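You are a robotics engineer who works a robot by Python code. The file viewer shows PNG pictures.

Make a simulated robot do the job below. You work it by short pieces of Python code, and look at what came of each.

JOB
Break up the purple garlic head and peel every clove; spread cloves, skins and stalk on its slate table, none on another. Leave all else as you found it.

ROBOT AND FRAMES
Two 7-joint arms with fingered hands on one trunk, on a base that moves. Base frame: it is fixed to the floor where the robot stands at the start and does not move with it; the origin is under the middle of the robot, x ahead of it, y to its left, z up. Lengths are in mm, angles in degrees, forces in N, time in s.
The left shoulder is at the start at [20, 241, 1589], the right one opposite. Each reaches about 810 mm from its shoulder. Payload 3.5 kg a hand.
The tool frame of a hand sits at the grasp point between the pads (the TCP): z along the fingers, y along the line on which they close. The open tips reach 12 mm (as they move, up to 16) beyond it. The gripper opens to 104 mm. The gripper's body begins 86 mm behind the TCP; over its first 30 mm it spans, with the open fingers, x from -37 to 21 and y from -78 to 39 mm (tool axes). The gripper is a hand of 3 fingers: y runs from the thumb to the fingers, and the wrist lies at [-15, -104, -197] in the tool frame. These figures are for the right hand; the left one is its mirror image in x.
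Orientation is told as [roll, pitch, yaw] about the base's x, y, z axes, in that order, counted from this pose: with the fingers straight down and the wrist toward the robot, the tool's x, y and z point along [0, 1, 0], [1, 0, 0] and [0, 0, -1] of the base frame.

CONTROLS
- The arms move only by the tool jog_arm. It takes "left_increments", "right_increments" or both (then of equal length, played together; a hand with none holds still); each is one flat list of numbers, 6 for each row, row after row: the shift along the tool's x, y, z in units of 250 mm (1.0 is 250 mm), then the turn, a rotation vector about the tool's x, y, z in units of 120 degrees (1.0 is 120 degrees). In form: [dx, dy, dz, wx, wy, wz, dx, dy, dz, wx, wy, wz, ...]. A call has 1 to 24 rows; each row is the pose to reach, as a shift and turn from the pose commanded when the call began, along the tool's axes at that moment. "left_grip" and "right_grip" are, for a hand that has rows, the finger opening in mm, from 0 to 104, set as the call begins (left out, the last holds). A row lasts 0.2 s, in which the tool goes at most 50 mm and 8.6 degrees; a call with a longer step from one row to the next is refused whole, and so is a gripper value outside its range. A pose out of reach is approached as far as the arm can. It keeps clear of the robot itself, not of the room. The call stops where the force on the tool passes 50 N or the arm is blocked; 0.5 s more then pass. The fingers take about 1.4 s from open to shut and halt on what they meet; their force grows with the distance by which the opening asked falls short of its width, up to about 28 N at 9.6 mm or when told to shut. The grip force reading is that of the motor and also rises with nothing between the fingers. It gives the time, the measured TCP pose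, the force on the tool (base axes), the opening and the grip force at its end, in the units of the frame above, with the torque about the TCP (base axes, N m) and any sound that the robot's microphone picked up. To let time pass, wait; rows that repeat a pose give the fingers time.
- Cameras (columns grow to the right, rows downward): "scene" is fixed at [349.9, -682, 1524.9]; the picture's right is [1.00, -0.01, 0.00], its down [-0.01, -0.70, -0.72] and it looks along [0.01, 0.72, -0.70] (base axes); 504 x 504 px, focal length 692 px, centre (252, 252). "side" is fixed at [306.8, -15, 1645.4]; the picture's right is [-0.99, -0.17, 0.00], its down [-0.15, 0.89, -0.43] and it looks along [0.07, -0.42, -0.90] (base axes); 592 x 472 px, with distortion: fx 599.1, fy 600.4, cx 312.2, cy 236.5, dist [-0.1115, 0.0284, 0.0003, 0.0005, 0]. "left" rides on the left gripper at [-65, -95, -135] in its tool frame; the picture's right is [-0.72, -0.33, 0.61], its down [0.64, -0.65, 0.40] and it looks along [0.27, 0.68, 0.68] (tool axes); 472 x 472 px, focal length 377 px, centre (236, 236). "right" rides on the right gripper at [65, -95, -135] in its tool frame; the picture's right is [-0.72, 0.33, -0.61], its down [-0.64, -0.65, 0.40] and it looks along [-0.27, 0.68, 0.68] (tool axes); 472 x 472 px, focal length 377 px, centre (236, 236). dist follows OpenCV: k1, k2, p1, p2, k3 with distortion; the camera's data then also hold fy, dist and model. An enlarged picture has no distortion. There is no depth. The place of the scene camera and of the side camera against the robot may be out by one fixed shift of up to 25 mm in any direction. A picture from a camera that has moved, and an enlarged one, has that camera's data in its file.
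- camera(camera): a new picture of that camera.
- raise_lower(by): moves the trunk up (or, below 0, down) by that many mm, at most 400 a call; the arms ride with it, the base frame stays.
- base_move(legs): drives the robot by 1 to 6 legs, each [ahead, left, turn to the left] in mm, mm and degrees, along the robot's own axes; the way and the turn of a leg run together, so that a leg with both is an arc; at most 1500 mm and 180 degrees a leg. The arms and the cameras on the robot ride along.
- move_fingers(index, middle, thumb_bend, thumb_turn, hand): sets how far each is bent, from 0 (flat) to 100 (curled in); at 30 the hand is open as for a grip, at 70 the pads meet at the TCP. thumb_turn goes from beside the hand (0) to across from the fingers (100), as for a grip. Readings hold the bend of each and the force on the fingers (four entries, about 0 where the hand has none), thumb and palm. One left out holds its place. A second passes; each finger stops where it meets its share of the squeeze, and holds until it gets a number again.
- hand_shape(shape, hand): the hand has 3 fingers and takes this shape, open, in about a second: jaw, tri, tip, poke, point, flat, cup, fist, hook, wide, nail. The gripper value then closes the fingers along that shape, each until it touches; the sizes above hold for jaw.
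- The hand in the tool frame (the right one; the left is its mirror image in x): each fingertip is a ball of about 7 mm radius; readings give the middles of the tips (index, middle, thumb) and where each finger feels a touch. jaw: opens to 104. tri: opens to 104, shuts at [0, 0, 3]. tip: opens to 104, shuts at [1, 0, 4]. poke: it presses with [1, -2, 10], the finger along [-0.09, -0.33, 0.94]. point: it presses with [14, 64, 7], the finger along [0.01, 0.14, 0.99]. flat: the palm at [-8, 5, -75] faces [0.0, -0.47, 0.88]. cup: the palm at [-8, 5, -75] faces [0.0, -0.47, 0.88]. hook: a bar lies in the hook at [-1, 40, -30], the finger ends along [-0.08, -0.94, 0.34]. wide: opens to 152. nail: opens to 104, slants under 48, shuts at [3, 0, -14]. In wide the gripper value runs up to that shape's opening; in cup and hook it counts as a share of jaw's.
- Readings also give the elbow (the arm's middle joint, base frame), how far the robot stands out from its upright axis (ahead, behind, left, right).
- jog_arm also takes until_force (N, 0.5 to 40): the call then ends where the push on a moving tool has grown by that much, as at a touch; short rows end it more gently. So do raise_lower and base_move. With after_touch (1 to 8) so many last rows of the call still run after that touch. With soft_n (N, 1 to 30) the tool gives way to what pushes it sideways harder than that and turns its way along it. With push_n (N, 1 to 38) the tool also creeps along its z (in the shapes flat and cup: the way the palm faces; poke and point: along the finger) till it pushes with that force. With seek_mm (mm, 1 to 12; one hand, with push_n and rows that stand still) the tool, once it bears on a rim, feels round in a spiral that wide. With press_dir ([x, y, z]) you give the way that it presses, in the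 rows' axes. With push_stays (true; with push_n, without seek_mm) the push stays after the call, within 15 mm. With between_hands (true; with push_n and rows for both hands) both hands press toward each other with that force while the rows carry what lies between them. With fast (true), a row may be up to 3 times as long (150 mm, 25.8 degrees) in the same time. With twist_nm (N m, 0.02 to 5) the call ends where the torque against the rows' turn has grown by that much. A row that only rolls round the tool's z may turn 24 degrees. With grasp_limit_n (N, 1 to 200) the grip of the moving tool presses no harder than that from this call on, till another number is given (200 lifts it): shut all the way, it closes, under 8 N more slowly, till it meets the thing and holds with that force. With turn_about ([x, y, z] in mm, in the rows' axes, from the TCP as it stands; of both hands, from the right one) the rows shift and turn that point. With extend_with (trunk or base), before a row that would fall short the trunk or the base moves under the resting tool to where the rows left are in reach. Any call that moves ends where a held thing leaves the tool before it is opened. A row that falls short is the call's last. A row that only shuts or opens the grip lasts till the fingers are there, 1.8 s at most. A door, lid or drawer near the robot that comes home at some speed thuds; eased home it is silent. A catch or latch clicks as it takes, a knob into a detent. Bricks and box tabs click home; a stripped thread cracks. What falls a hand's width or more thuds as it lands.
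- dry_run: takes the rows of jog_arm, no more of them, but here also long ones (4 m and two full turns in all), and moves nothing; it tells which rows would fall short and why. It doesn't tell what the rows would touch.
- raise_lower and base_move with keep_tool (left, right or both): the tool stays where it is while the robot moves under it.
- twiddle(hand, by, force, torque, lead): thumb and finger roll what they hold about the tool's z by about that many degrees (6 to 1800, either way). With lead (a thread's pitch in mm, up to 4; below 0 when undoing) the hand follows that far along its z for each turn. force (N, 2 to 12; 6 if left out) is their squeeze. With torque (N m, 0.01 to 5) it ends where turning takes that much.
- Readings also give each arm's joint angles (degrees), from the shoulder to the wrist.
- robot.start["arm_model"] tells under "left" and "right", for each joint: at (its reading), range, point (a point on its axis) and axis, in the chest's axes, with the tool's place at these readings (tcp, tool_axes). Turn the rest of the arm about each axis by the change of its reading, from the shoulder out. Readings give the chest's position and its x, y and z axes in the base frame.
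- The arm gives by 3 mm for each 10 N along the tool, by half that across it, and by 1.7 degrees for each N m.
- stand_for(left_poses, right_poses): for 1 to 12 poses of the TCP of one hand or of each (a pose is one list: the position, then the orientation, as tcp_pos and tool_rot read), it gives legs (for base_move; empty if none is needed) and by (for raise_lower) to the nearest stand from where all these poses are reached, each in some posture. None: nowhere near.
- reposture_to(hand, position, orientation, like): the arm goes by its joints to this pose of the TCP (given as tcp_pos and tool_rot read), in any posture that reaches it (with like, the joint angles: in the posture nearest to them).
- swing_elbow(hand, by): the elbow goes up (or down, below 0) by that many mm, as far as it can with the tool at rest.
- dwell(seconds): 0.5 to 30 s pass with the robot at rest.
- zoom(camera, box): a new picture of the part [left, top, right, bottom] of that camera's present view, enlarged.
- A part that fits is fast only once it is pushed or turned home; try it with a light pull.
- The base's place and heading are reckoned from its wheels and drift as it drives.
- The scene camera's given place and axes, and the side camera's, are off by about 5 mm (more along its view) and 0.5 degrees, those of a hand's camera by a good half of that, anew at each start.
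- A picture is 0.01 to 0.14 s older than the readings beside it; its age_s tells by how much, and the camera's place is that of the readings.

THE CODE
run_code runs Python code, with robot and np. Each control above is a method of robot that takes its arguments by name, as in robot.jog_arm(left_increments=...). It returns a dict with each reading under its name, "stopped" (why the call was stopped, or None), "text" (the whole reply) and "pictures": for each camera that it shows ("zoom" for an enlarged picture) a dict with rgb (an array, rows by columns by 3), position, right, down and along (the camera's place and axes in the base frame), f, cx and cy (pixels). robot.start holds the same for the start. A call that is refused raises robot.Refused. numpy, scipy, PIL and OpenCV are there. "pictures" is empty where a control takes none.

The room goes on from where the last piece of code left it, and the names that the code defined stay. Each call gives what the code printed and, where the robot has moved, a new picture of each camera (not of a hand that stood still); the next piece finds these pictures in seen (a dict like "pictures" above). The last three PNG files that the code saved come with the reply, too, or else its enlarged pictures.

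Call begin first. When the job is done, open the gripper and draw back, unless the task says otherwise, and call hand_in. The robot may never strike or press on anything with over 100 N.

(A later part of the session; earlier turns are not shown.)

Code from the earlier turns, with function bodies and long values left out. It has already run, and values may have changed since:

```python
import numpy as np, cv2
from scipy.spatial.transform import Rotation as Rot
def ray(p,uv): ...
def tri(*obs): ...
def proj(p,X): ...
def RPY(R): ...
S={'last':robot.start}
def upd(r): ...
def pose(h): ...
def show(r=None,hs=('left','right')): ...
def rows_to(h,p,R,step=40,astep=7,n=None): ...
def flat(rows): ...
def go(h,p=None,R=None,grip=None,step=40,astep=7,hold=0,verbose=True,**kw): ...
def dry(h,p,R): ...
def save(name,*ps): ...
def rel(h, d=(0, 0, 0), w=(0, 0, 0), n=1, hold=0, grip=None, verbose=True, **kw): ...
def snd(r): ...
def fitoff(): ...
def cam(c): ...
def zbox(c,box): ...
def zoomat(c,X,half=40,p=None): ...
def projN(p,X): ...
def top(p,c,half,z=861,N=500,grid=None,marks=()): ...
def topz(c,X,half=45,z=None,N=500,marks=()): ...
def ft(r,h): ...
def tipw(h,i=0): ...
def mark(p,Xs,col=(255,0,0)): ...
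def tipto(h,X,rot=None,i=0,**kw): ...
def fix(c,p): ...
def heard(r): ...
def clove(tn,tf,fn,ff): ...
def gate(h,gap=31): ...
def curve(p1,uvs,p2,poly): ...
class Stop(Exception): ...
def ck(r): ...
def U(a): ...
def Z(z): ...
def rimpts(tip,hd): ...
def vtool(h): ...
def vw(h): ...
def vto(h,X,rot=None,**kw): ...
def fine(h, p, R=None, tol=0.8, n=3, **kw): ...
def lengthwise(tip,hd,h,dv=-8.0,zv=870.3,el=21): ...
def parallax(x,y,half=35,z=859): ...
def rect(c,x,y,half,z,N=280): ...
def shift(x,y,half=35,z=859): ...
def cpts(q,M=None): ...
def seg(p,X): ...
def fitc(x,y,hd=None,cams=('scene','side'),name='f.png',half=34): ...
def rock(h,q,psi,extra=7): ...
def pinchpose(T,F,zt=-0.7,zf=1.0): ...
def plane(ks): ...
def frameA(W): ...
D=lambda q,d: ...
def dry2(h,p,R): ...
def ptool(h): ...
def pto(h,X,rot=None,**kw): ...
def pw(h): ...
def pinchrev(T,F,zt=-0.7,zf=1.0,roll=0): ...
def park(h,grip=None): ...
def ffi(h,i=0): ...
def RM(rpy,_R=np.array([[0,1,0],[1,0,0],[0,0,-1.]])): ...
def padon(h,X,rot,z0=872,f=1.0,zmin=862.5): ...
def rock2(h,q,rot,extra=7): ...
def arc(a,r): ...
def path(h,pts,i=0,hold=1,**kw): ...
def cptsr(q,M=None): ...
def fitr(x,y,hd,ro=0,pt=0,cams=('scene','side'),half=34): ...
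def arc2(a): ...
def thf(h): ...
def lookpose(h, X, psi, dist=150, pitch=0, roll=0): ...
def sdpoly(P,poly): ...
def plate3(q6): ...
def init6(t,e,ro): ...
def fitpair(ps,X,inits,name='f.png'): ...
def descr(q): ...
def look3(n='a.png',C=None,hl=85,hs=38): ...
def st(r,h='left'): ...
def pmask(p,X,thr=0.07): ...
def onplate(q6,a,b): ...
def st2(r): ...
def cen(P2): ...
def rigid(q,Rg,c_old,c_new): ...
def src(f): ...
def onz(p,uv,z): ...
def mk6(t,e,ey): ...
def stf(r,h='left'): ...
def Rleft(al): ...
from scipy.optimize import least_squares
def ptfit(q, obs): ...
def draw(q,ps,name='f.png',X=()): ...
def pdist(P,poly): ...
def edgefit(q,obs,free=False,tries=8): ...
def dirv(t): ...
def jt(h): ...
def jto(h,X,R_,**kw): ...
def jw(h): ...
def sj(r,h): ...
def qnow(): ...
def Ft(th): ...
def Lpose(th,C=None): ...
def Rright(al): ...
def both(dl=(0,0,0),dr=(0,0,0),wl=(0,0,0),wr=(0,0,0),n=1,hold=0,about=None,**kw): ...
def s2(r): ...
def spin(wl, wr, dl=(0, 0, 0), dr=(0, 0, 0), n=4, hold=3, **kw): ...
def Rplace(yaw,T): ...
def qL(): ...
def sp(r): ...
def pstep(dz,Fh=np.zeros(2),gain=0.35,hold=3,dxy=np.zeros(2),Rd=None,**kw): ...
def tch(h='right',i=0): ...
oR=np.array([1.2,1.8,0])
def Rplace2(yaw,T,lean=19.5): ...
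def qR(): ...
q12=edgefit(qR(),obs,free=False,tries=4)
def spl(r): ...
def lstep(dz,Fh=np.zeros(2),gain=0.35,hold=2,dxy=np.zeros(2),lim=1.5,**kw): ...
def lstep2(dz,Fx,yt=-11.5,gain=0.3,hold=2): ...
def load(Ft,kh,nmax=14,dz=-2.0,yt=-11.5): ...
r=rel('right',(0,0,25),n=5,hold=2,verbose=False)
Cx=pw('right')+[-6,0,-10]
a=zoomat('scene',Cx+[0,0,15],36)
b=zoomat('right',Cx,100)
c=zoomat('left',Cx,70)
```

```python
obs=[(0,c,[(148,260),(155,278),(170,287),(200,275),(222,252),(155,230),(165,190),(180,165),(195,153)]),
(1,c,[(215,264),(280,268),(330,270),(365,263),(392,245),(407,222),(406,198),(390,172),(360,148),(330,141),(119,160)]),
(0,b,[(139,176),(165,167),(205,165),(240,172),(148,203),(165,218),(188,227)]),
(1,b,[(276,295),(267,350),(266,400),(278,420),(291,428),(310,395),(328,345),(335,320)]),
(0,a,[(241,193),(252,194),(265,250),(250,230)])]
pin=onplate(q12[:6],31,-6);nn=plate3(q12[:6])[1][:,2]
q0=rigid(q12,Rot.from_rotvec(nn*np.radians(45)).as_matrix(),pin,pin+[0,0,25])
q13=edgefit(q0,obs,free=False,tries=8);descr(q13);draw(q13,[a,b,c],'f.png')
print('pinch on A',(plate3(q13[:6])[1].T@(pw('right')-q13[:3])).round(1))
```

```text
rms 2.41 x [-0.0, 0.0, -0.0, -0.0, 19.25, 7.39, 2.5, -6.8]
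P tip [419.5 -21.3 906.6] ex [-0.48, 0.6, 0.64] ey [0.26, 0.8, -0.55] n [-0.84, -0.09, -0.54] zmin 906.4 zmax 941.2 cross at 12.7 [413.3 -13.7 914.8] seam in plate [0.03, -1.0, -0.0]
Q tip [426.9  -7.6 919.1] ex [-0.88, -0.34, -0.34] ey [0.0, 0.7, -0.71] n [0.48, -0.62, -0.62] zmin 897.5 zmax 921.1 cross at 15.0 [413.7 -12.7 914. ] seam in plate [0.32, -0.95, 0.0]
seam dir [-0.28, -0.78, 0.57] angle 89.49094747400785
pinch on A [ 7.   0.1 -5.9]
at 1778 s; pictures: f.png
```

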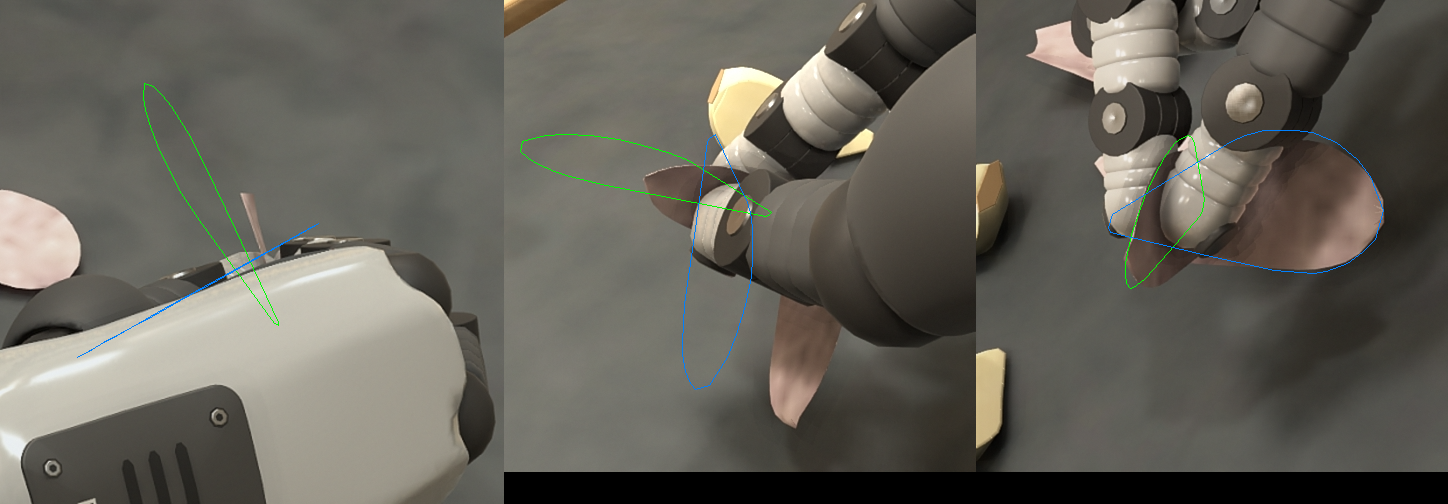

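```python
def edgefit2(qs,obs,woff=1.0,off0=None,pinch=None):
    pics=[]
    for j,p,pts in obs:
        if not any(p is x for x in pics):pics.append(p)
    ix=lambda p:[i for i,x in enumerate(pics) if x is p][0]
    best=None
    for q in qs:
        c0=onplate(q[:6],30,0)
        mk=lambda x:rigid(q,Rot.from_rotvec(x[3:6]).as_matrix(),c0,c0+x[:3])
        def res(x):
            o=mk(x);out=[];offs=np.r_[0,0,x[6:]].reshape(-1,2)
            for j,p,pts in obs:
                s=np.linalg.norm(p['position']-c0)/p['f']
                poly=np.array([proj(p,w) for w in plate3(o[6*j:6*j+6])[0]])*s+offs[ix(p)]
                out.append(pdist(np.array(pts,float)*s,poly))
            return np.concatenate(out+[woff*(x[6:]-(0 if off0 is None else np.array(off0)))])
        s=least_squares(res,np.zeros(6+2*(len(pics)-1)),max_nfev=80,loss='soft_l1')
        if best is None or s.cost<best[0].cost:best=(s,mk(s.x))
    print('rms',np.sqrt(np.mean(best[0].fun**2)).round(2),best[0].x[6:].round(1));return best[1]
qs=[rigid(q12,Rot.from_rotvec(nn*np.radians(an)).as_matrix(),pin,pin+[0,dy,25]) for an in(35,50,65,80) for dy in(-5,0)]
q13=edgefit2(qs,obs,off0=[0.4,4,0.2,-0.3]);descr(q13);draw(q13,[a,b,c],'f.png')
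print('pinch on A',(plate3(q13[:6])[1].T@(pw('right')-q13[:3])).round(1))
```

```text
rms 2.82 [ 0.9  4.4 -0.3 -0.2]
P tip [429.3 -31.2 888.8] ex [-0.33, 0.6, 0.73] ey [0.15, 0.8, -0.59] n [-0.93, -0.09, -0.35] zmin 888.5 zmax 927.9 cross at 12.7 [425.1 -23.5 898.1] seam in plate [0.03, -1.0, -0.0]
Q tip [439.3 -17.5 899.5] ex [-0.93, -0.33, -0.15] ey [-0.14, 0.71, -0.69] n [0.34, -0.62, -0.71] zmin 886.1 zmax 906.1 cross at 15.0 [425.3 -22.5 897.3] seam in plate [0.32, -0.95, -0.0]
seam dir [-0.16, -0.78, 0.61] angle 89.49094747400781
pinch on A [30.  -4.5 -2.6]
at 1778 s; pictures: f.png
```

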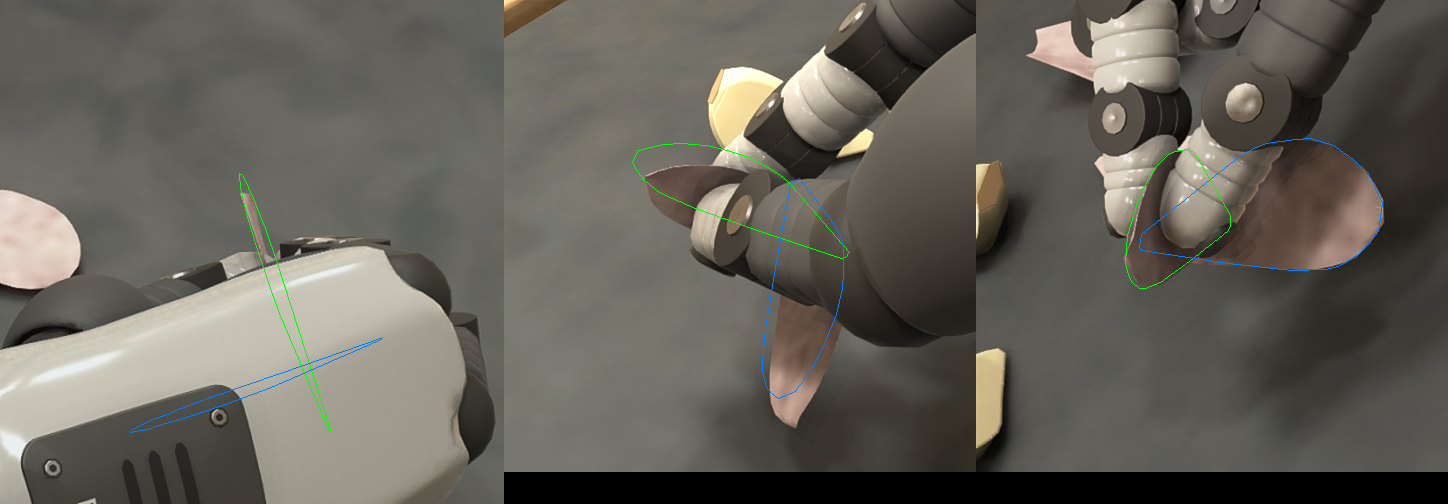

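```python
pR,RR=pose('right');q4=q13.copy();pinR=pw('right').copy()
def qR():
    p_,R_=pose('right');return rigid(q4,R_@RR.T,pR-oR,p_-oR)
def vee(q):
    Ea=onplate(q[:6],50,-2);Eb=onplate(q[6:],49.3,3.5);J=onplate(q[:6],12.7,-2)
    u=Ea-Eb;L=np.linalg.norm(u);u/=L;m=(Ea+Eb)/2;v=J-m;v-=u*(u@v);v/=np.linalg.norm(v)
    return m,np.stack([np.cross(u,v),u,v],1),L
for py,yw in[(45,-35),(45,-20),(35,-25),(55,-30)]:
    Rg=Rot.from_euler('yz',[py,yw],degrees=True).as_matrix();Pn=np.array([432,-15,903.])
    p_=Pn+Rg@(pR-pinR);qn=rigid(q13,Rg,pR-oR,p_-oR);m,Rv,L=vee(qn)
    print(py,yw,'zmin',min(plate3(qn[:6])[0][:,2].min(),plate3(qn[6:])[0][:,2].min()).round(1),'L',L.round(1),'Lwrist',(m+Rv@[15,-104,-197]).round(),'Lcam',(m+Rv@[-65,-95,-135]).round(),'Rcam',(p_+Rg@RR@[65,-95,-135]).round())
    dry2('right',p_,Rg@RR);dry2('left',m,Rv)
```

```text
45 -35 zmin 878.2 L 50.5 Lwrist [ 276.   99. 1047.] Lcam [ 290.   -0. 1033.] Rcam [ 371.  -69. 1063.]
right [430. -19. 904.]  every row is in reach
left [418.  -6. 911.]  every row is in reach
45 -20 zmin 878.2 L 50.5 Lwrist [ 251.   55. 1047.] Lcam [ 290.  -37. 1033.] Rcam [ 388.  -83. 1063.]
right [431. -19. 904.]  every row is in reach
left [416. -10. 911.]  every row is in reach
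35 -25 zmin 876.6 L 50.5 Lwrist [ 238.   80. 1011.] Lcam [ 270.  -16. 1010.] Rcam [ 357.  -67. 1058.]
right [431. -19. 904.]  every row is in reach
left [415.  -8. 908.]  every row is in reach
55 -30 zmin 878.6 L 50.5 Lwrist [ 290.   72. 1078.] Lcam [ 310.  -25. 1053.] Rcam [ 401.  -88. 1064.]
right [431. -19. 904.]  every row is in reach
left [418.  -8. 914.]  every row is in reach
at 1778 s; pictures: scene, side
```

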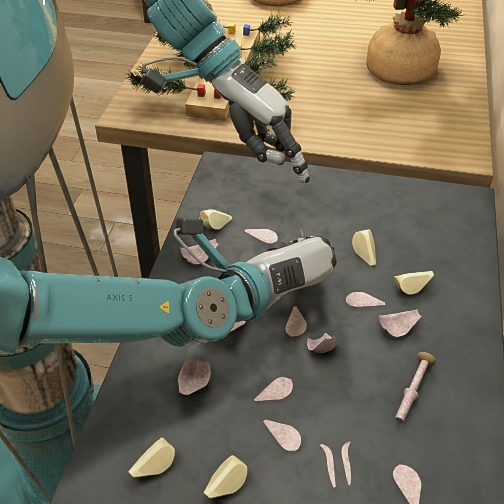

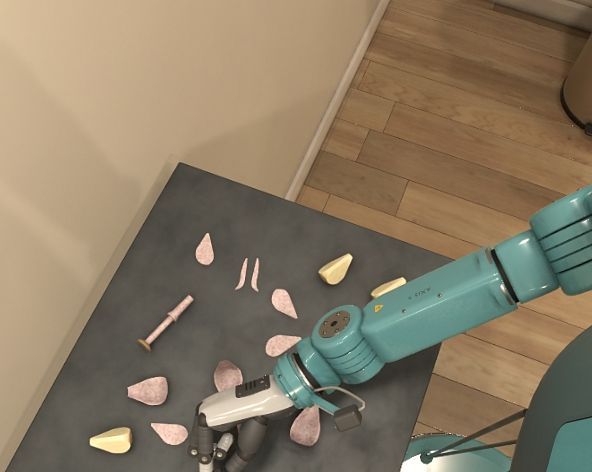

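```python
r=rel('left',(10,30,30),n=3,verbose=False,grasp_limit_n=200)
r=upd(robot.hand_shape(shape='jaw',hand='left'))
Rg=Rot.from_euler('yz',[45,-33],degrees=True).as_matrix();Pn=np.array([432,-15,895.])
r=go('right',Pn+Rg@(pR-pinR),Rg@RR,step=5,astep=5,hold=2,verbose=False);st(r,'right')
m,Rv,L=vee(qR())
r=jto('left',m-Rv[:,2]*75,Rv,grip=70,step=20,astep=7,hold=2,verbose=False);sj(r,'left')
r=jto('left',m-Rv[:,2]*35,Rv,step=6,hold=2,until_force=3,verbose=False);sj(r,'left');print(r['left_fingertips'])
Cx=m+Rv[:,2]*12
a=zoomat('scene',Cx,45);b=zoomat('right',Cx,120);c=zoomat('left',Cx,110)
draw(qR(),[a,b,c],'f.png');save('b.png',a,b,c)
```

```text
[432.4 -15.6 896. ] F [-0.5, 0.6, -0.3] ff 3.5 3.6 open 0.3 None 
left [401.7  28.7 966.8] F [-0.7, -0.3, -0.4] T [0.03, 0.0, 0.01] ff [0.1, 0.0, 0.1, 0.0, 0.0, 0.0] open 69.3 None  []
left [409.5  10.7 933.5] F [0.8, -0.8, 0.1] T [0.02, 0.02, 0.01] ff [0.0, 0.0, 0.1, 0.1, 0.0, 0.0] open 69.3 None  []
[[-6.0, 42.2, 3.2], [10.8, 43.2, 4.2], [0.7, -41.2, 2.5]]
at 1787 s; pictures: scene, right, left, side, f.png, b.png
```

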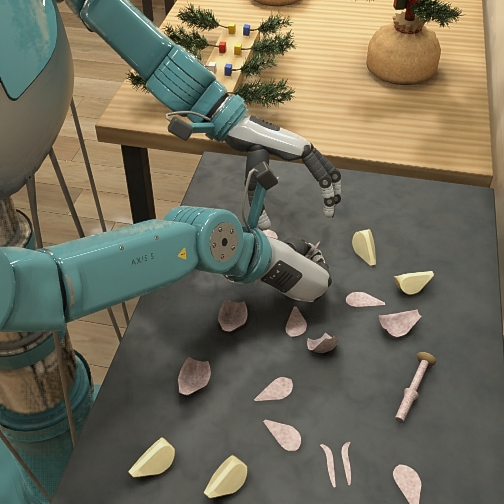

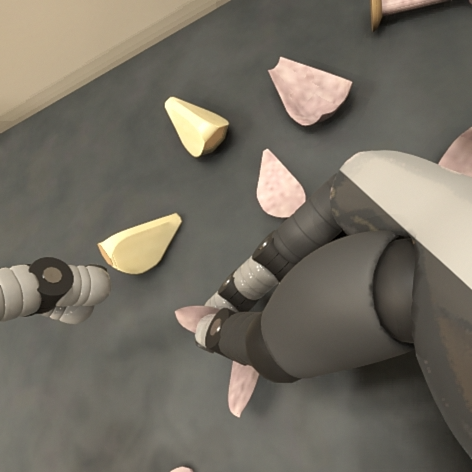

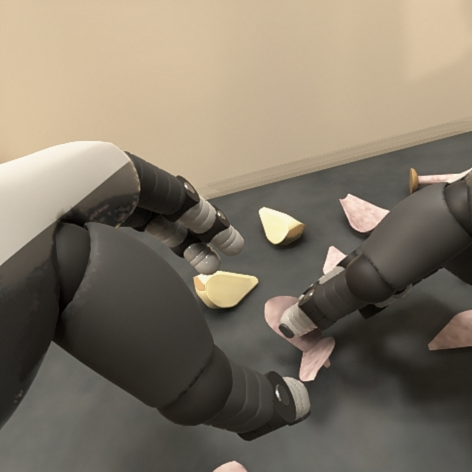

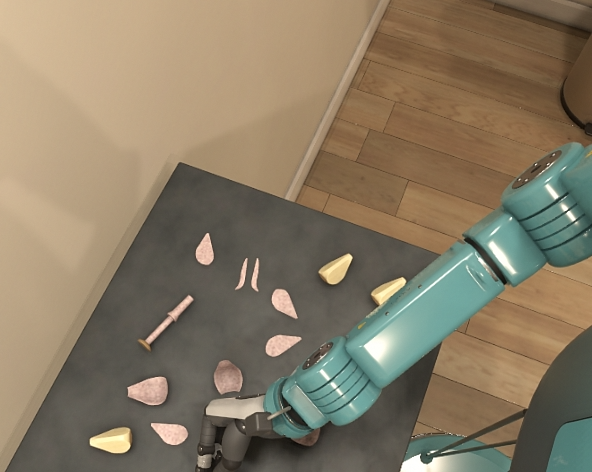

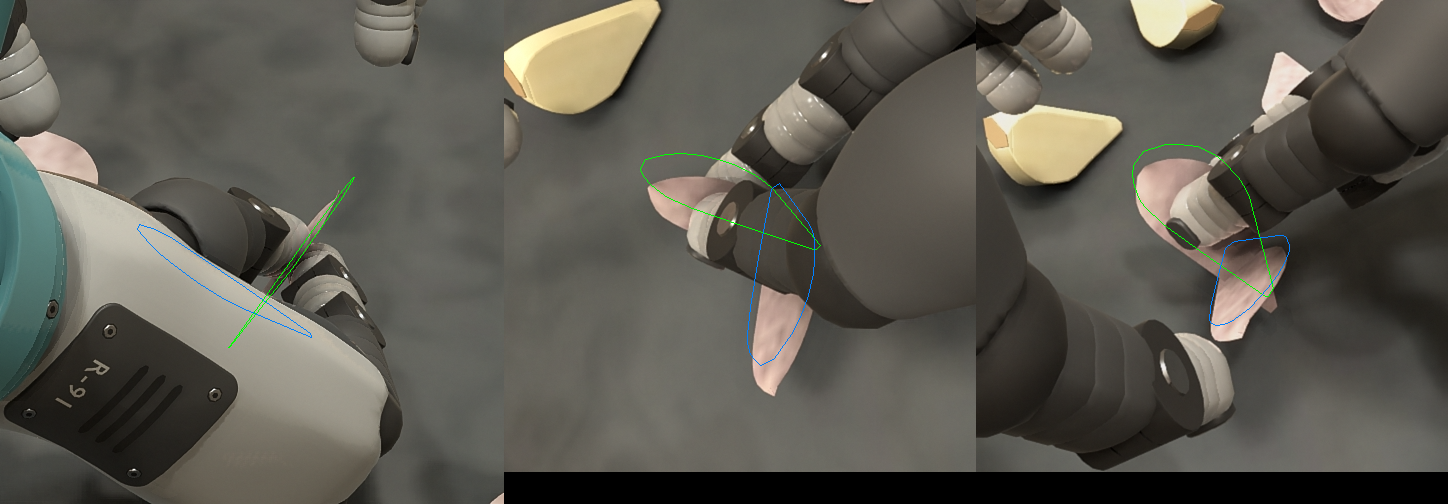

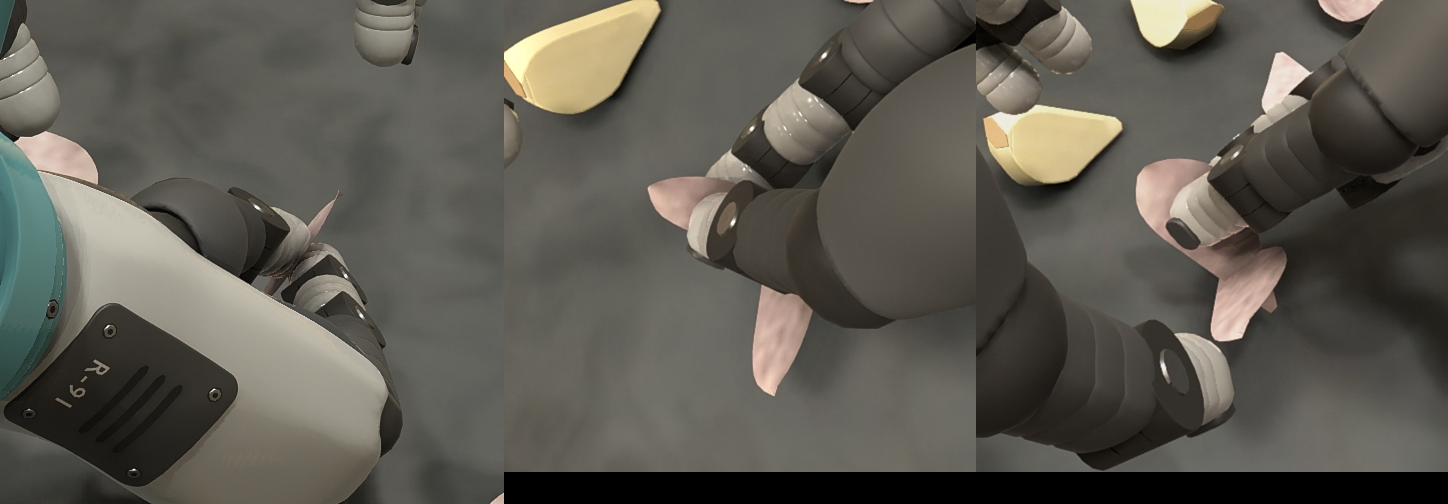

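```python
obs=[(0,c,[(230,165),(200,158),(175,162),(162,175),(160,200),(170,225),(200,252),(243,277),(300,308),(290,313)]),
(1,c,[(243,277),(237,310),(235,332),(243,341),(265,338),(285,305),(305,275),(309,255),(298,246)]),
(0,b,[(143,186),(165,179),(205,177),(228,181),(150,208),(170,224),(183,229)]),
(1,b,[(257,287),(249,340),(250,378),(269,395),(285,368),(302,330),(307,310)]),
(0,a,[(340,190),(328,215),(312,237),(310,222)])]
q14=edgefit2([qR(),rigid(qR(),np.eye(3),np.zeros(3),np.array([-2,0,-3.]))],obs,off0=[0.4,3,0.2,-0.3],woff=0.6);descr(q14);draw(q14,[a,b,c],'f.png')
m,Rv,L=vee(q14);print(m,L)
r=jto('left',m-Rv[:,2]*12,Rv,grip=62,step=4,astep=3,hold=2,until_force=3,verbose=False);sj(r,'left')
X=m+Rv[:,2]*4-Rv[:,0]*1.0
r=jto('left',X,Rv,step=3,hold=2,until_force=3,verbose=False);sj(r,'left')
r=jto('left',X,Rv,step=3,hold=2,verbose=False);sj(r,'left');print(r['left_fingertips'],r.get('left_touch'))
a=zoomat('scene',Cx,45);b=zoomat('right',Cx,140);c=zoomat('left',Cx,130)
save('b.png',a,b,c)
```

```text
rms 0.72 [0.3 2.6 0.6 0.1]
P tip [411.7 -20.1 869.2] ex [0.58, 0.36, 0.73] ey [0.15, 0.84, -0.53] n [-0.8, 0.41, 0.44] zmin 869.0 zmax 907.8 cross at 12.7 [419.1 -15.5 878.5] seam in plate [0.03, -1.0, 0.0]
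Q tip [431.4 -16.4 869. ] ex [-0.8, 0.13, 0.58] ey [-0.13, 0.91, -0.38] n [-0.58, -0.39, -0.72] zmin 868.9 zmax 899.6 cross at 15.0 [419.3 -14.5 877.7] seam in plate [0.32, -0.95, 0.0]
seam dir [-0.13, -0.83, 0.55] angle 89.49094747400781
[416.   -5.4 901.5] 50.45271037783076
left [413.4  -0.8 911.4] F [-0.2, 0.0, 0.4] T [-0.01, -0.04, -0.03] ff [0.0, 0.1, 0.0, 0.0, 0.1, 0.0] open 61.1 None  []
left [416.4  -7.2 897.7] F [-0.4, -1.0, 0.3] T [0.02, 0.0, 0.02] ff [0.0, 0.0, 0.1, 0.1, 0.0, 0.0] open 61.1 None  []
left [417.3  -9.5 899.9] F [-0.5, -0.1, 0.3] T [0.02, -0.03, -0.07] ff [0.1, 0.1, 0.1, 0.0, 0.1, 0.0] open 61.1 None  []
[[-5.2, 37.9, 3.7], [11.0, 37.8, 4.1], [0.5, -39.1, 3.4]] None
at 1792 s; pictures: scene, left, side, f.png, b.png
```

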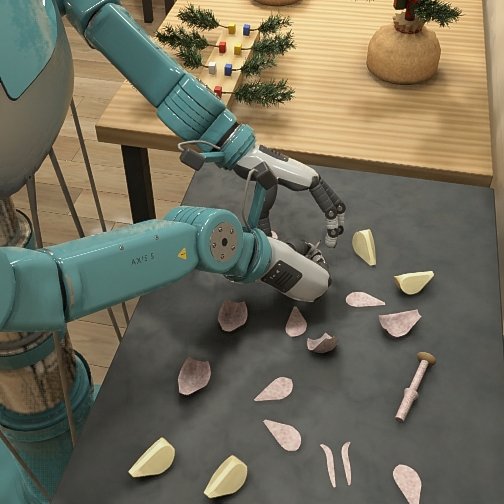

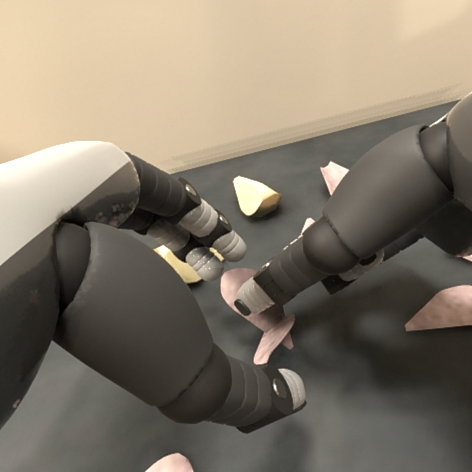

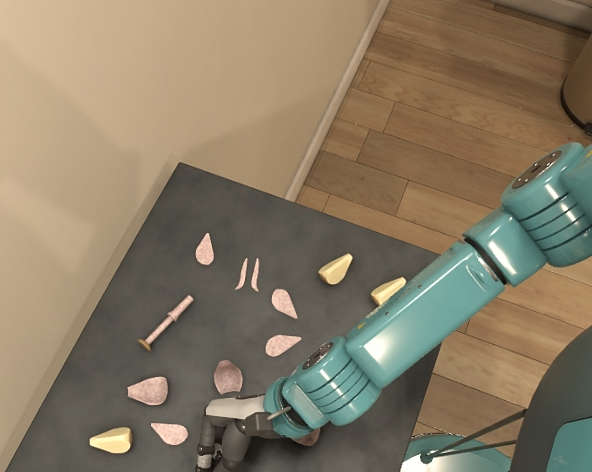

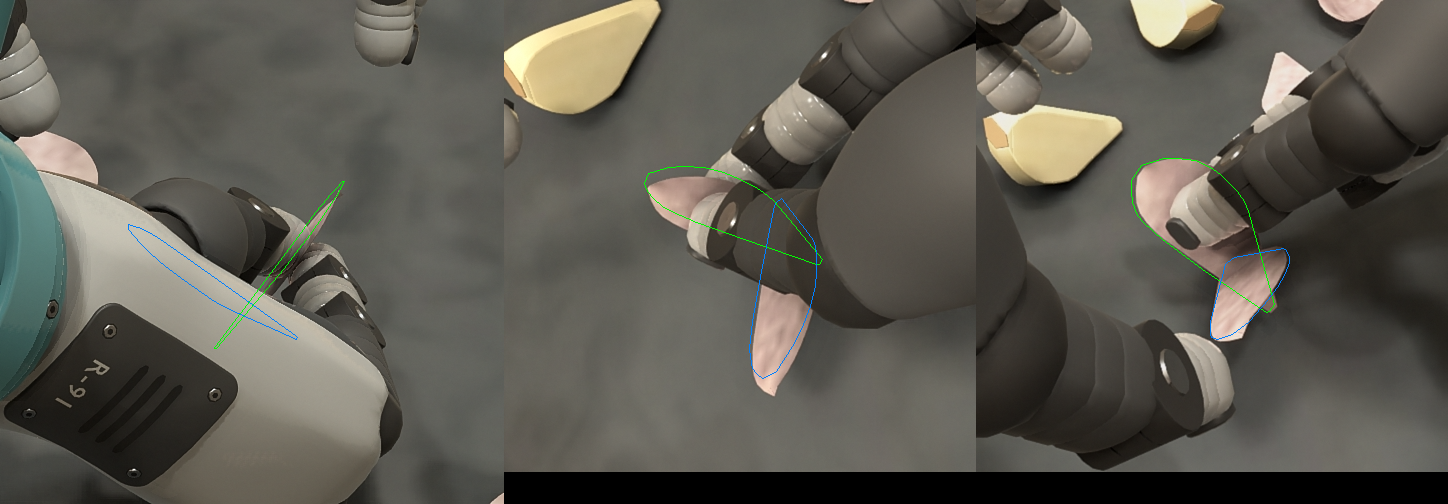

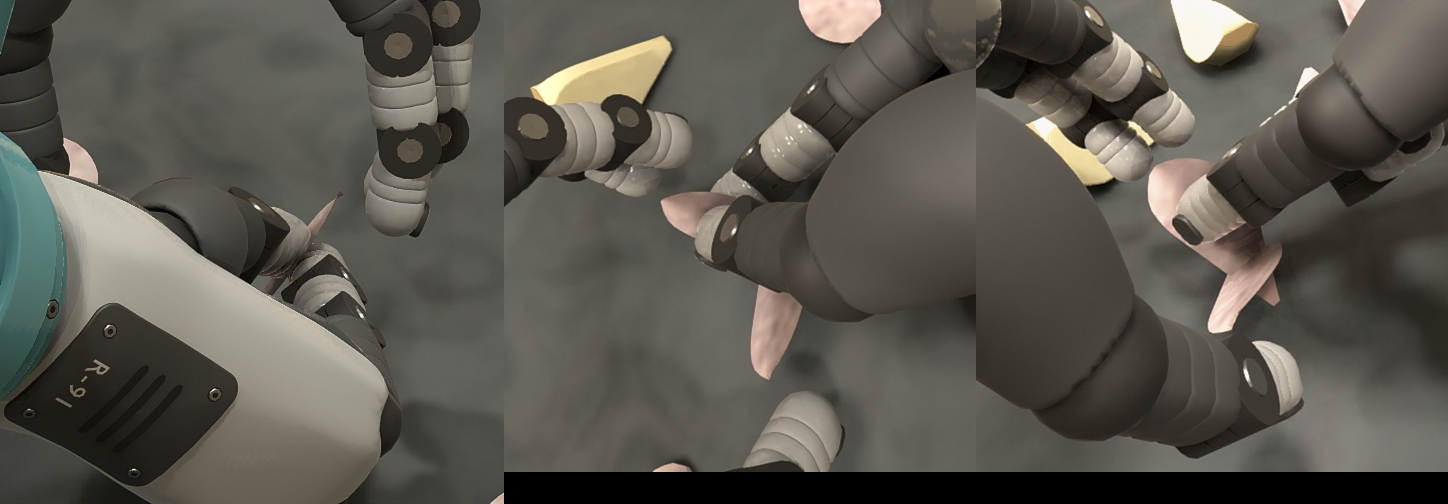

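```python
import time, inspect
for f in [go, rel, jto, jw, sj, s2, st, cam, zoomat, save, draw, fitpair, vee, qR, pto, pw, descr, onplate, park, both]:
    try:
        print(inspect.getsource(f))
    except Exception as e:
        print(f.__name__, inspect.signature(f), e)
print(pose('left'), pose('right'))
```

```text
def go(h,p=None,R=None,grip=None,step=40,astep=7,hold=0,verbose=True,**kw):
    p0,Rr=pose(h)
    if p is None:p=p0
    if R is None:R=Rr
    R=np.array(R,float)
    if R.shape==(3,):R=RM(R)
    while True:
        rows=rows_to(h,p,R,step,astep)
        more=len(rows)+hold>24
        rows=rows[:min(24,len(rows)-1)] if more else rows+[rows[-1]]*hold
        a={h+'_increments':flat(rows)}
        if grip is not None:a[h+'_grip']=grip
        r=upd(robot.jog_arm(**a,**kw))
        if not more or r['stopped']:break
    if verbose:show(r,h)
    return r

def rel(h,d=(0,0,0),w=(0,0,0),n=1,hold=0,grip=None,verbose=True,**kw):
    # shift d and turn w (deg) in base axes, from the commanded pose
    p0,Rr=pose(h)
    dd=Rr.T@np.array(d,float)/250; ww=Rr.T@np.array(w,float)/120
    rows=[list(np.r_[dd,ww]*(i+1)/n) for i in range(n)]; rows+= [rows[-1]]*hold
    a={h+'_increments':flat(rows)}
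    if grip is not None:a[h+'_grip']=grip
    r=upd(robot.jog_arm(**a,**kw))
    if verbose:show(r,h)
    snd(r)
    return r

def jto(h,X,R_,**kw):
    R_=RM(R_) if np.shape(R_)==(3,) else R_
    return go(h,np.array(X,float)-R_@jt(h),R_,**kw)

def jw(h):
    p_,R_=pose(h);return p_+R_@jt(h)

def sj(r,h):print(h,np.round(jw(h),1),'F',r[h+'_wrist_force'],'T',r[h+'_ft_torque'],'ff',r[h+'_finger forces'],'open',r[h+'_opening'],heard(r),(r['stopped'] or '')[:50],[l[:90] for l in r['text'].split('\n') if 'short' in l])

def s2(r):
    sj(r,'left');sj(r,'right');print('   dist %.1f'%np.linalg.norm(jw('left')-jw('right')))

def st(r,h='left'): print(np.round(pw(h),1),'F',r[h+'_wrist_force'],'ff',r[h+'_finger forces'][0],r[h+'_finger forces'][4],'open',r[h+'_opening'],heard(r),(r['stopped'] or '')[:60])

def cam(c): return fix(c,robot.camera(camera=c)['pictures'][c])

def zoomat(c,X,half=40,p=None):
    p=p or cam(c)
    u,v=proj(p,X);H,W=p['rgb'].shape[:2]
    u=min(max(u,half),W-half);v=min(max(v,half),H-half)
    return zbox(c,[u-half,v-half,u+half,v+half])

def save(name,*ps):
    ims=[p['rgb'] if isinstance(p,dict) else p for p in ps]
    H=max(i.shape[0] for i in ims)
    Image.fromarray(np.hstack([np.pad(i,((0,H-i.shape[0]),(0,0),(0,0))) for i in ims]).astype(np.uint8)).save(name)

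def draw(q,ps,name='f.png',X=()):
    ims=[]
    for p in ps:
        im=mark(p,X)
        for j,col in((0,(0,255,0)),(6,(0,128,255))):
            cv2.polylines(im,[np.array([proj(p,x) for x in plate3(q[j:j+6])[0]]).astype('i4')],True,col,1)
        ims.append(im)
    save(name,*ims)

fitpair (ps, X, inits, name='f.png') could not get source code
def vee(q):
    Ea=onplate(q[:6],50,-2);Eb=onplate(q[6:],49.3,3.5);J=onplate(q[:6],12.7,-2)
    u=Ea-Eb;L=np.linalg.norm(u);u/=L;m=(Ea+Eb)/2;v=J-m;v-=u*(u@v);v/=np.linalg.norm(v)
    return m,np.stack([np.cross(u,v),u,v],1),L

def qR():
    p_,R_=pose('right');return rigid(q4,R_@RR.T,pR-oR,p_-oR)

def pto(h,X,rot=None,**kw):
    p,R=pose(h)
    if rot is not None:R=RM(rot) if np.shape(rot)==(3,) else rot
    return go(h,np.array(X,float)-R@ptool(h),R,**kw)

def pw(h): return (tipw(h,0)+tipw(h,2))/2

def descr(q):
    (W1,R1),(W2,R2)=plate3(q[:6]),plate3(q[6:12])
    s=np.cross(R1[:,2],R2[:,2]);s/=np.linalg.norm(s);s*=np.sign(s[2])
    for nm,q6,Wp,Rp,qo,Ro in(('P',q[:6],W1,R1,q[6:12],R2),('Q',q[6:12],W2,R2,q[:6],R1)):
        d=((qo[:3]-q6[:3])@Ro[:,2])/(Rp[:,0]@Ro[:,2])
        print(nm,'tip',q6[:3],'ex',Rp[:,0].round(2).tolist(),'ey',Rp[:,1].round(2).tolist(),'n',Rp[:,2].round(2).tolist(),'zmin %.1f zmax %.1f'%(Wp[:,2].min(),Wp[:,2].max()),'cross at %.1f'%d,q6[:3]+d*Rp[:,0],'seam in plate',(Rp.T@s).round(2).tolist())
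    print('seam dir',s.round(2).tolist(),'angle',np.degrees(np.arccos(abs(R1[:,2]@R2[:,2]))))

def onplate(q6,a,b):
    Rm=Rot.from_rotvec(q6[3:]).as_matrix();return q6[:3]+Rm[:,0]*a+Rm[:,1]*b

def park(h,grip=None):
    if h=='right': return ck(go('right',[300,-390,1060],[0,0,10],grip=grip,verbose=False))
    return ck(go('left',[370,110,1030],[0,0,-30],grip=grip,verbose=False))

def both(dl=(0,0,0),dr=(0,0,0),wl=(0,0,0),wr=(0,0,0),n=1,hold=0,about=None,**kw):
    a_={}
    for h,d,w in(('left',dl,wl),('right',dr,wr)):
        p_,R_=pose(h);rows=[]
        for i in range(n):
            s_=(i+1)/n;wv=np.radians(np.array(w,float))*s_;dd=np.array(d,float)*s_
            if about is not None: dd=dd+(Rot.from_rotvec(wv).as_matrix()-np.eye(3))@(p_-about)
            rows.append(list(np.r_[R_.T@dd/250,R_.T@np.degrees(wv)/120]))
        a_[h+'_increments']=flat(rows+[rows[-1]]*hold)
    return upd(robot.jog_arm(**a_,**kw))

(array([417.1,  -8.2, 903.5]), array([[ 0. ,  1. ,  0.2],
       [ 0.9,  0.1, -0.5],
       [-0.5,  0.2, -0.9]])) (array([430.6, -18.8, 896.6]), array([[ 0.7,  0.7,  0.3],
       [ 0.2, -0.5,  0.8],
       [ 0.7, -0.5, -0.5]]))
at 1792 s; pictures: none, as the robot has not moved
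```

```python
X=np.array([415,-8,898.])
zs=zoomat('scene',X,45); zl=zoomat('left',X,110); zr=zoomat('right',X,110)
draw(q14,[zs,zl,zr],'f.png',X=[jw('left')])
save('g.png',zs,zl,zr)
for i in range(3): print(tipw('left',i))
print(vee(q14))
descr(q14)
```

```text
[454.7 -12.2 910.4]
[455.3   1.9 902.5]
[379.6 -11.7 892.4]
(array([416. ,  -5.4, 901.5]), array([[ 0. ,  1. ,  0.2],
       [ 0.9,  0.1, -0.5],
       [-0.5,  0.2, -0.9]]), np.float64(50.45271037783076))
P tip [411.7 -20.1 869.2] ex [0.58, 0.36, 0.73] ey [0.15, 0.84, -0.53] n [-0.8, 0.41, 0.44] zmin 869.0 zmax 907.8 cross at 12.7 [419.1 -15.5 878.5] seam in plate [0.03, -1.0, 0.0]
Q tip [431.4 -16.4 869. ] ex [-0.8, 0.13, 0.58] ey [-0.13, 0.91, -0.38] n [-0.58, -0.39, -0.72] zmin 868.9 zmax 899.6 cross at 15.0 [419.3 -14.5 877.7] seam in plate [0.32, -0.95, 0.0]
seam dir [-0.13, -0.83, 0.55] angle 89.49094747400781
at 1792 s; pictures: f.png, g.png
```

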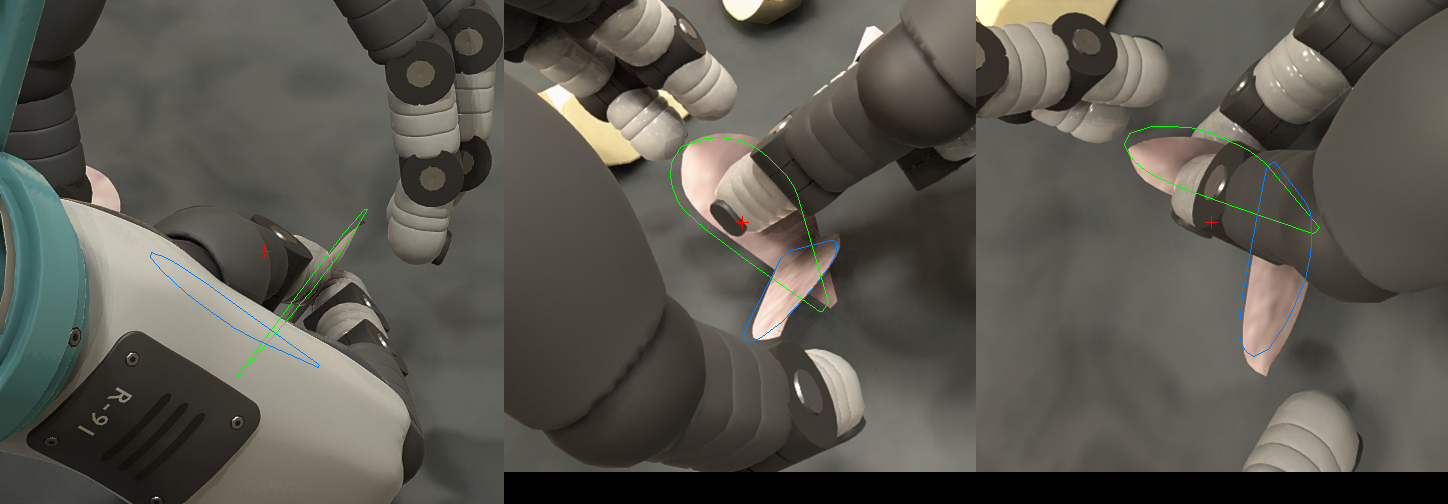

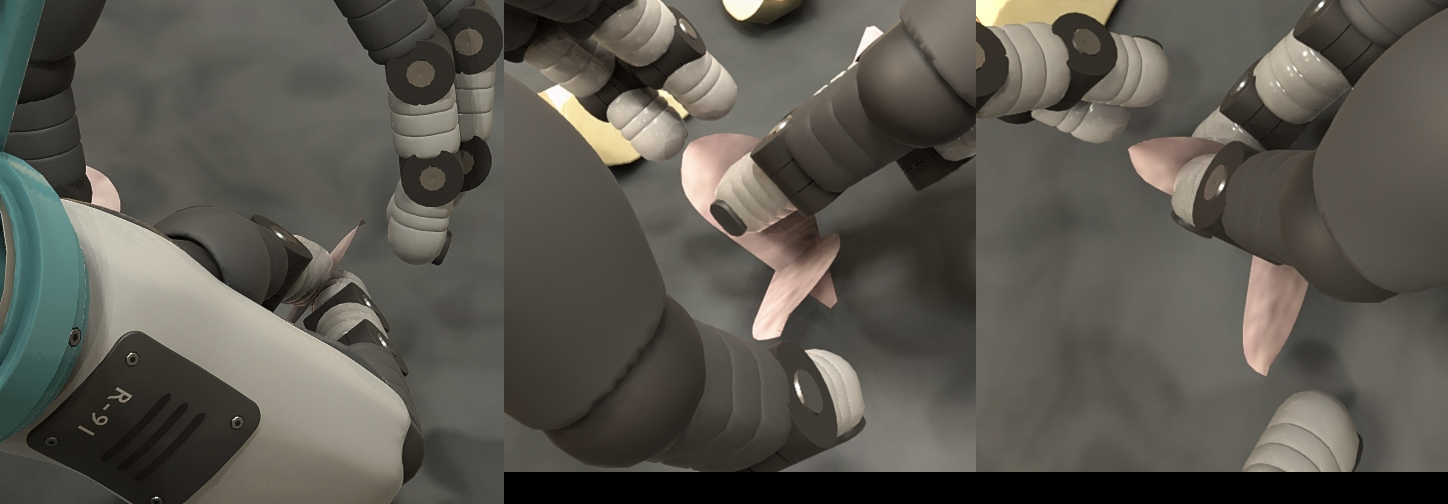

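```python
p_,R_=pose('left')
r=rel('left',d=R_[:,0]*3.0,n=2,hold=1,grip=56,verbose=False); sj(r,'left')
zs=zoomat('scene',X,45); zl=zoomat('left',X,110); zr=zoomat('right',X,110)
save('g.png',zs,zl,zr)
for i in range(3): print(tipw('left',i))
```

```text
left [418.4  -6.7 897.7] F [-0.2, 0.3, -0.1] T [-0.01, -0.01, 0.0] ff [0.1, 0.0, 0.0, 0.1, 0.0, 0.0] open 55.7 None  []
[452.6 -10.4 907.1]
[452.9   5.2 899.4]
[383.9  -8.4 891.4]
at 1793 s; pictures: scene, left, side, g.png
```

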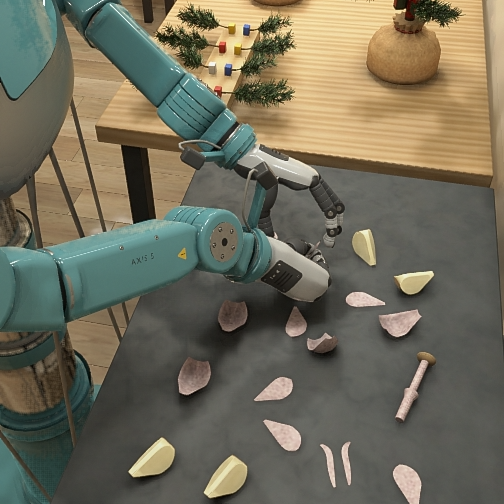

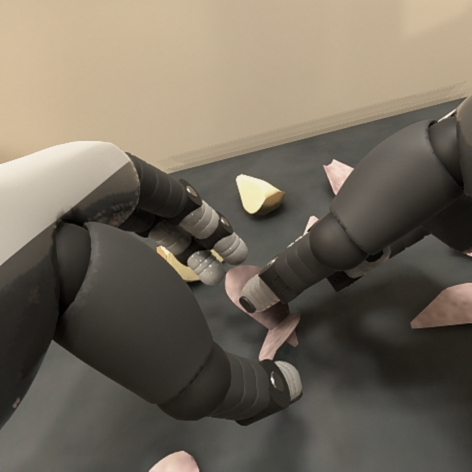

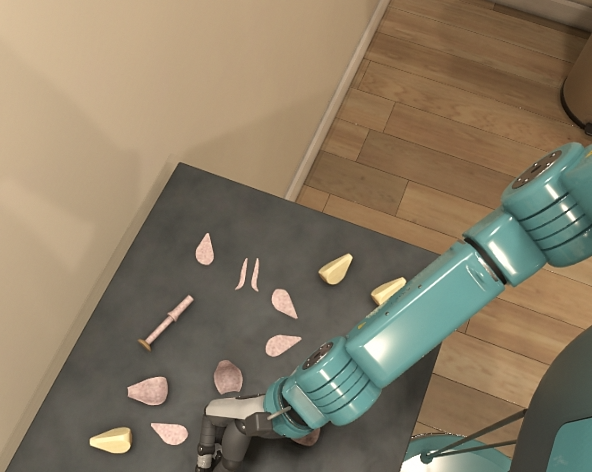

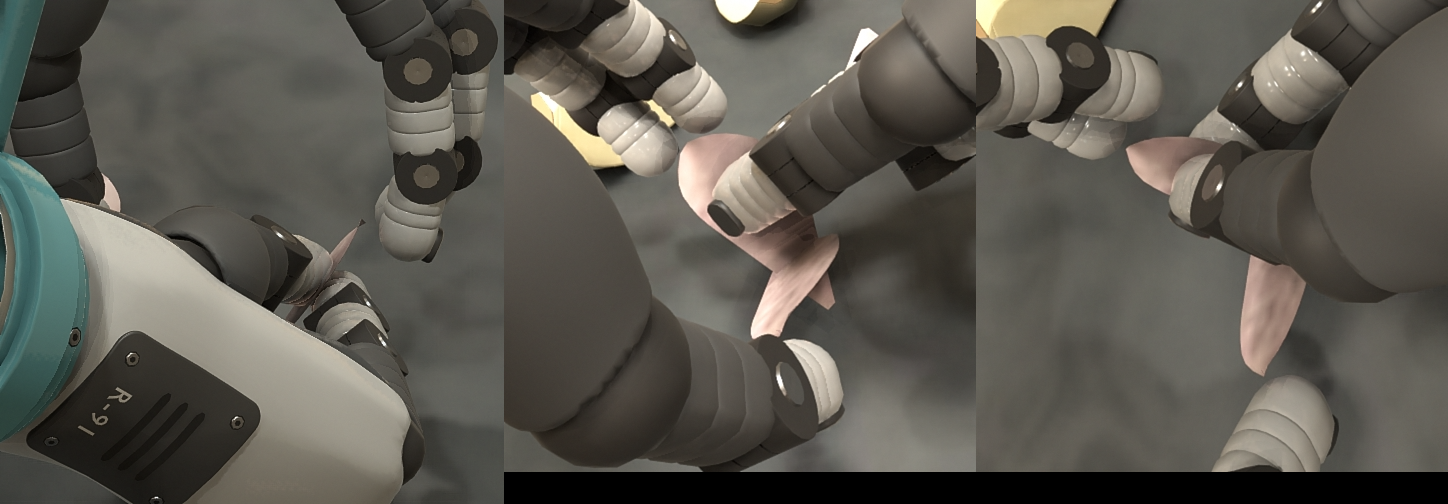

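```python
r=rel('left',n=1,hold=6,grip=40,grasp_limit_n=4,verbose=False); s2(r)
zs=zoomat('scene',X,45); zl=zoomat('left',X,110); zr=zoomat('right',X,110)
save('g.png',zs,zl,zr)
for i in range(3): print(tipw('left',i))
print(r['text'][:2500])
```

```text
left [416.4  -5.7 897.3] F [-0.8, -0.2, 0.7] T [0.02, 0.02, -0.04] ff [2.7, 0.3, 0.0, 0.1, 3.5, 0.0] open 46.2 None  []
right [425.9 -30.  906.5] F [0.5, -0.5, 0.4] T [0.01, 0.0, -0.01] ff [3.8, 0.0, 0.0, 0.0, 3.4, 0.1] open 0.3 None  []
   dist 27.7
[446.8 -10.2 906.3]
[445.4   5.3 899. ]
[386.7  -7.6 891.2]
t: 1798.9
left_tcp_pos: [417.3, -4.9, 901.0]
left_tool_rot: [-28.5, -11.6, 3.6]
left_wrist_force: [-0.8, -0.2, 0.7]
left_mean force: [-0.66, -0.17, -0.26]
left_ft_torque: [0.02, 0.02, -0.04]
left_opening: 46.2
left_grip_force: 3.7
left_shape: jaw
left_bend: [52.0, 54.0, 52.0, 100.0]
left_finger forces: [2.7, 0.3, 0.0, 0.1, 3.5, 0.0]
left_fingertips: [[-5.9, 29.6, 4.0], [11.1, 27.7, 2.8], [1.0, -32.1, 3.4]]
left_touch: [[-5.0, 24.7, 2.7], -, [-0.1, -26.0, 1.1]]
left_joint angles: [10.7, 12.8, -52.8, 79.3, -26.8, -29.7, 87.7]
left_elbow: [94.1, 285.0, 1137.6]
right_tcp_pos: [430.8, -18.8, 896.6]
right_tool_rot: [56.2, 30.3, -35.3]
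right_wrist_force: [0.5, -0.5, 0.4]
right_mean force: [0.68, 0.05, 0.34]
right_ft_torque: [0.01, 0.0, -0.01]
right_opening: 0.3
right_grip_force: 3.2
right_shape: tip
right_bend: [70.0, 97.0, 70.0, 100.0]
right_finger forces: [3.8, 0.0, 0.0, 0.0, 3.4, 0.1]
right_fingertips: [[1.0, 4.5, 3.9], [-8.8, -4.4, -53.2], [1.5, -5.7, 3.2]]
right_touch: [[1.2, -0.1, 3.8], -, [1.5, 0.0, 4.5]]
right_joint angles: [14.5, 17.6, -54.1, 75.8, -1.3, -27.3, 130.6]
right_elbow: [110.5, -309.1, 1149.7]
left joints allow a turn about the tool's z of: [140.0, -40.0]
trunk travel left (down, up): [-526.0, 228.0]
robot x, y, heading: [2.8, 1.3, 0.2]
stands out: [474.0, 240.0, 360.0, 387.0]
chest position: [6.1, 0.1, 1430.4]
chest axes: [[0.9999, 0.0, -0.0166], [0.0, 1.0, 0.0], [0.0166, 0.0, 0.9999]]
at 1799 s; pictures: scene, left, side, g.png
```

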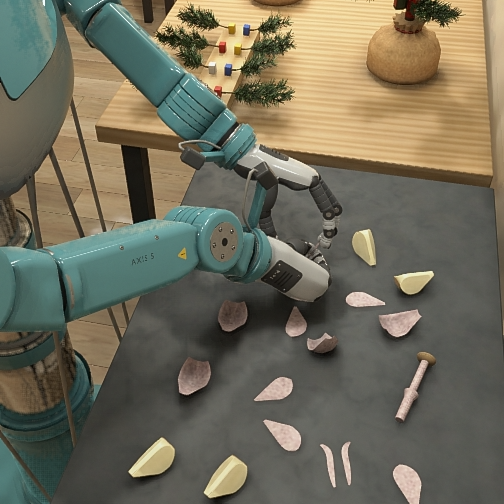

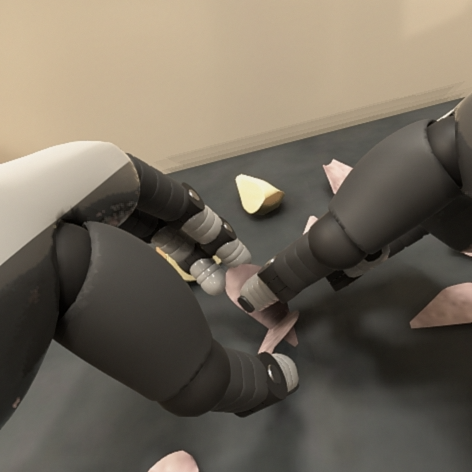

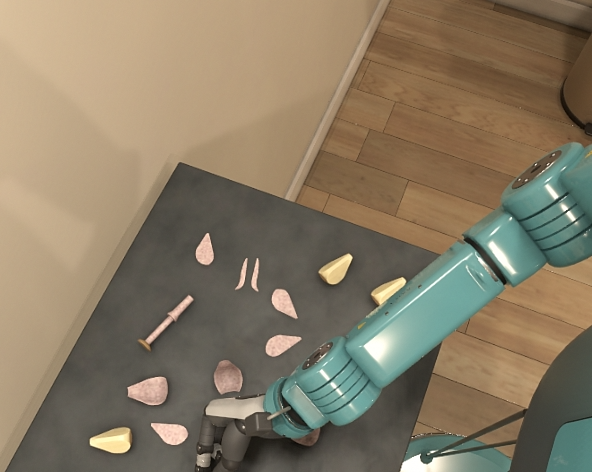

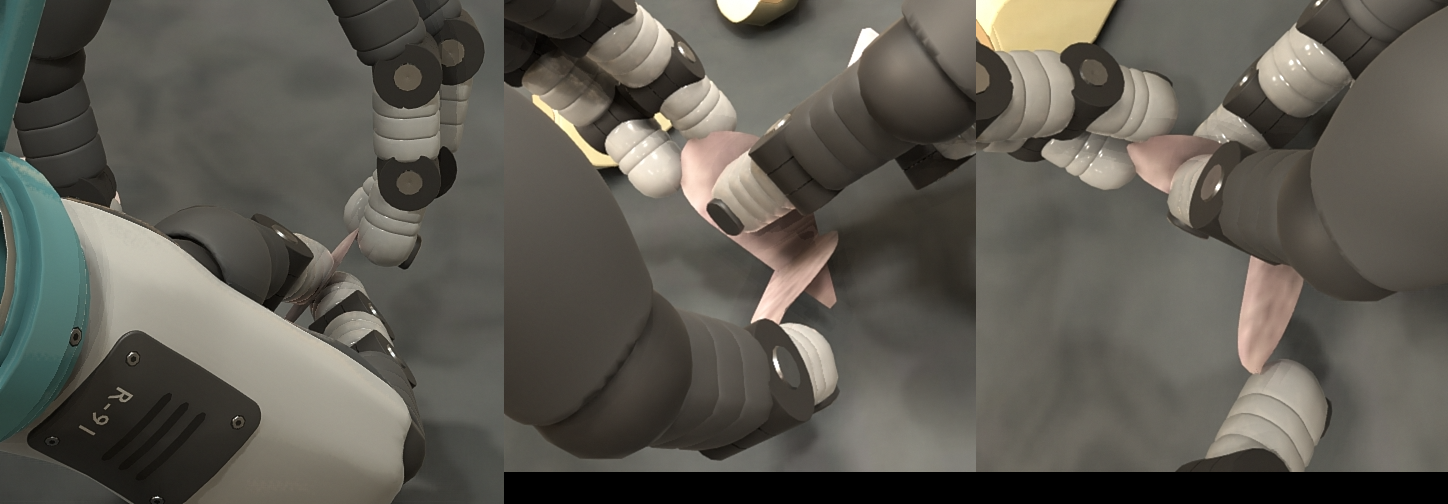

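```python
def tt(r,h='left'): print('   tips',r[h+'_fingertips'],'touch',r[h+'_touch'],'gripF',r[h+'_grip_force'])
for lim in (9,15):
    r=rel('left',n=1,hold=4,grip=34,grasp_limit_n=lim,verbose=False); sj(r,'left'); tt(r); st(r,'right')
    if r['left_opening']<42: break
zs=zoomat('scene',X,45); zl=zoomat('left',X,110); zr=zoomat('right',X,110)
save('g.png',zs,zl,zr)
```

```text
left [418.   -6.5 897.7] F [3.4, 0.6, -2.0] T [0.07, 0.03, 0.01] ff [8.2, 2.3, 0.1, 0.0, 6.9, 0.1] open 40.2 None  []
   tips [[-6.3, 28.9, 3.9], [10.7, 25.5, 2.7], [0.2, -27.2, 2.4]] touch [[-4.7, 25.3, 1.7], [5.9, 22.2, 3.1], [-1.2, -22.5, -0.7]] gripF 9.3
[431.1 -14.9 896.2] F [-3.0, -0.2, 1.8] ff 2.3 5.5 open 0.3 None
at 1805 s; pictures: scene, left, side, g.png
```

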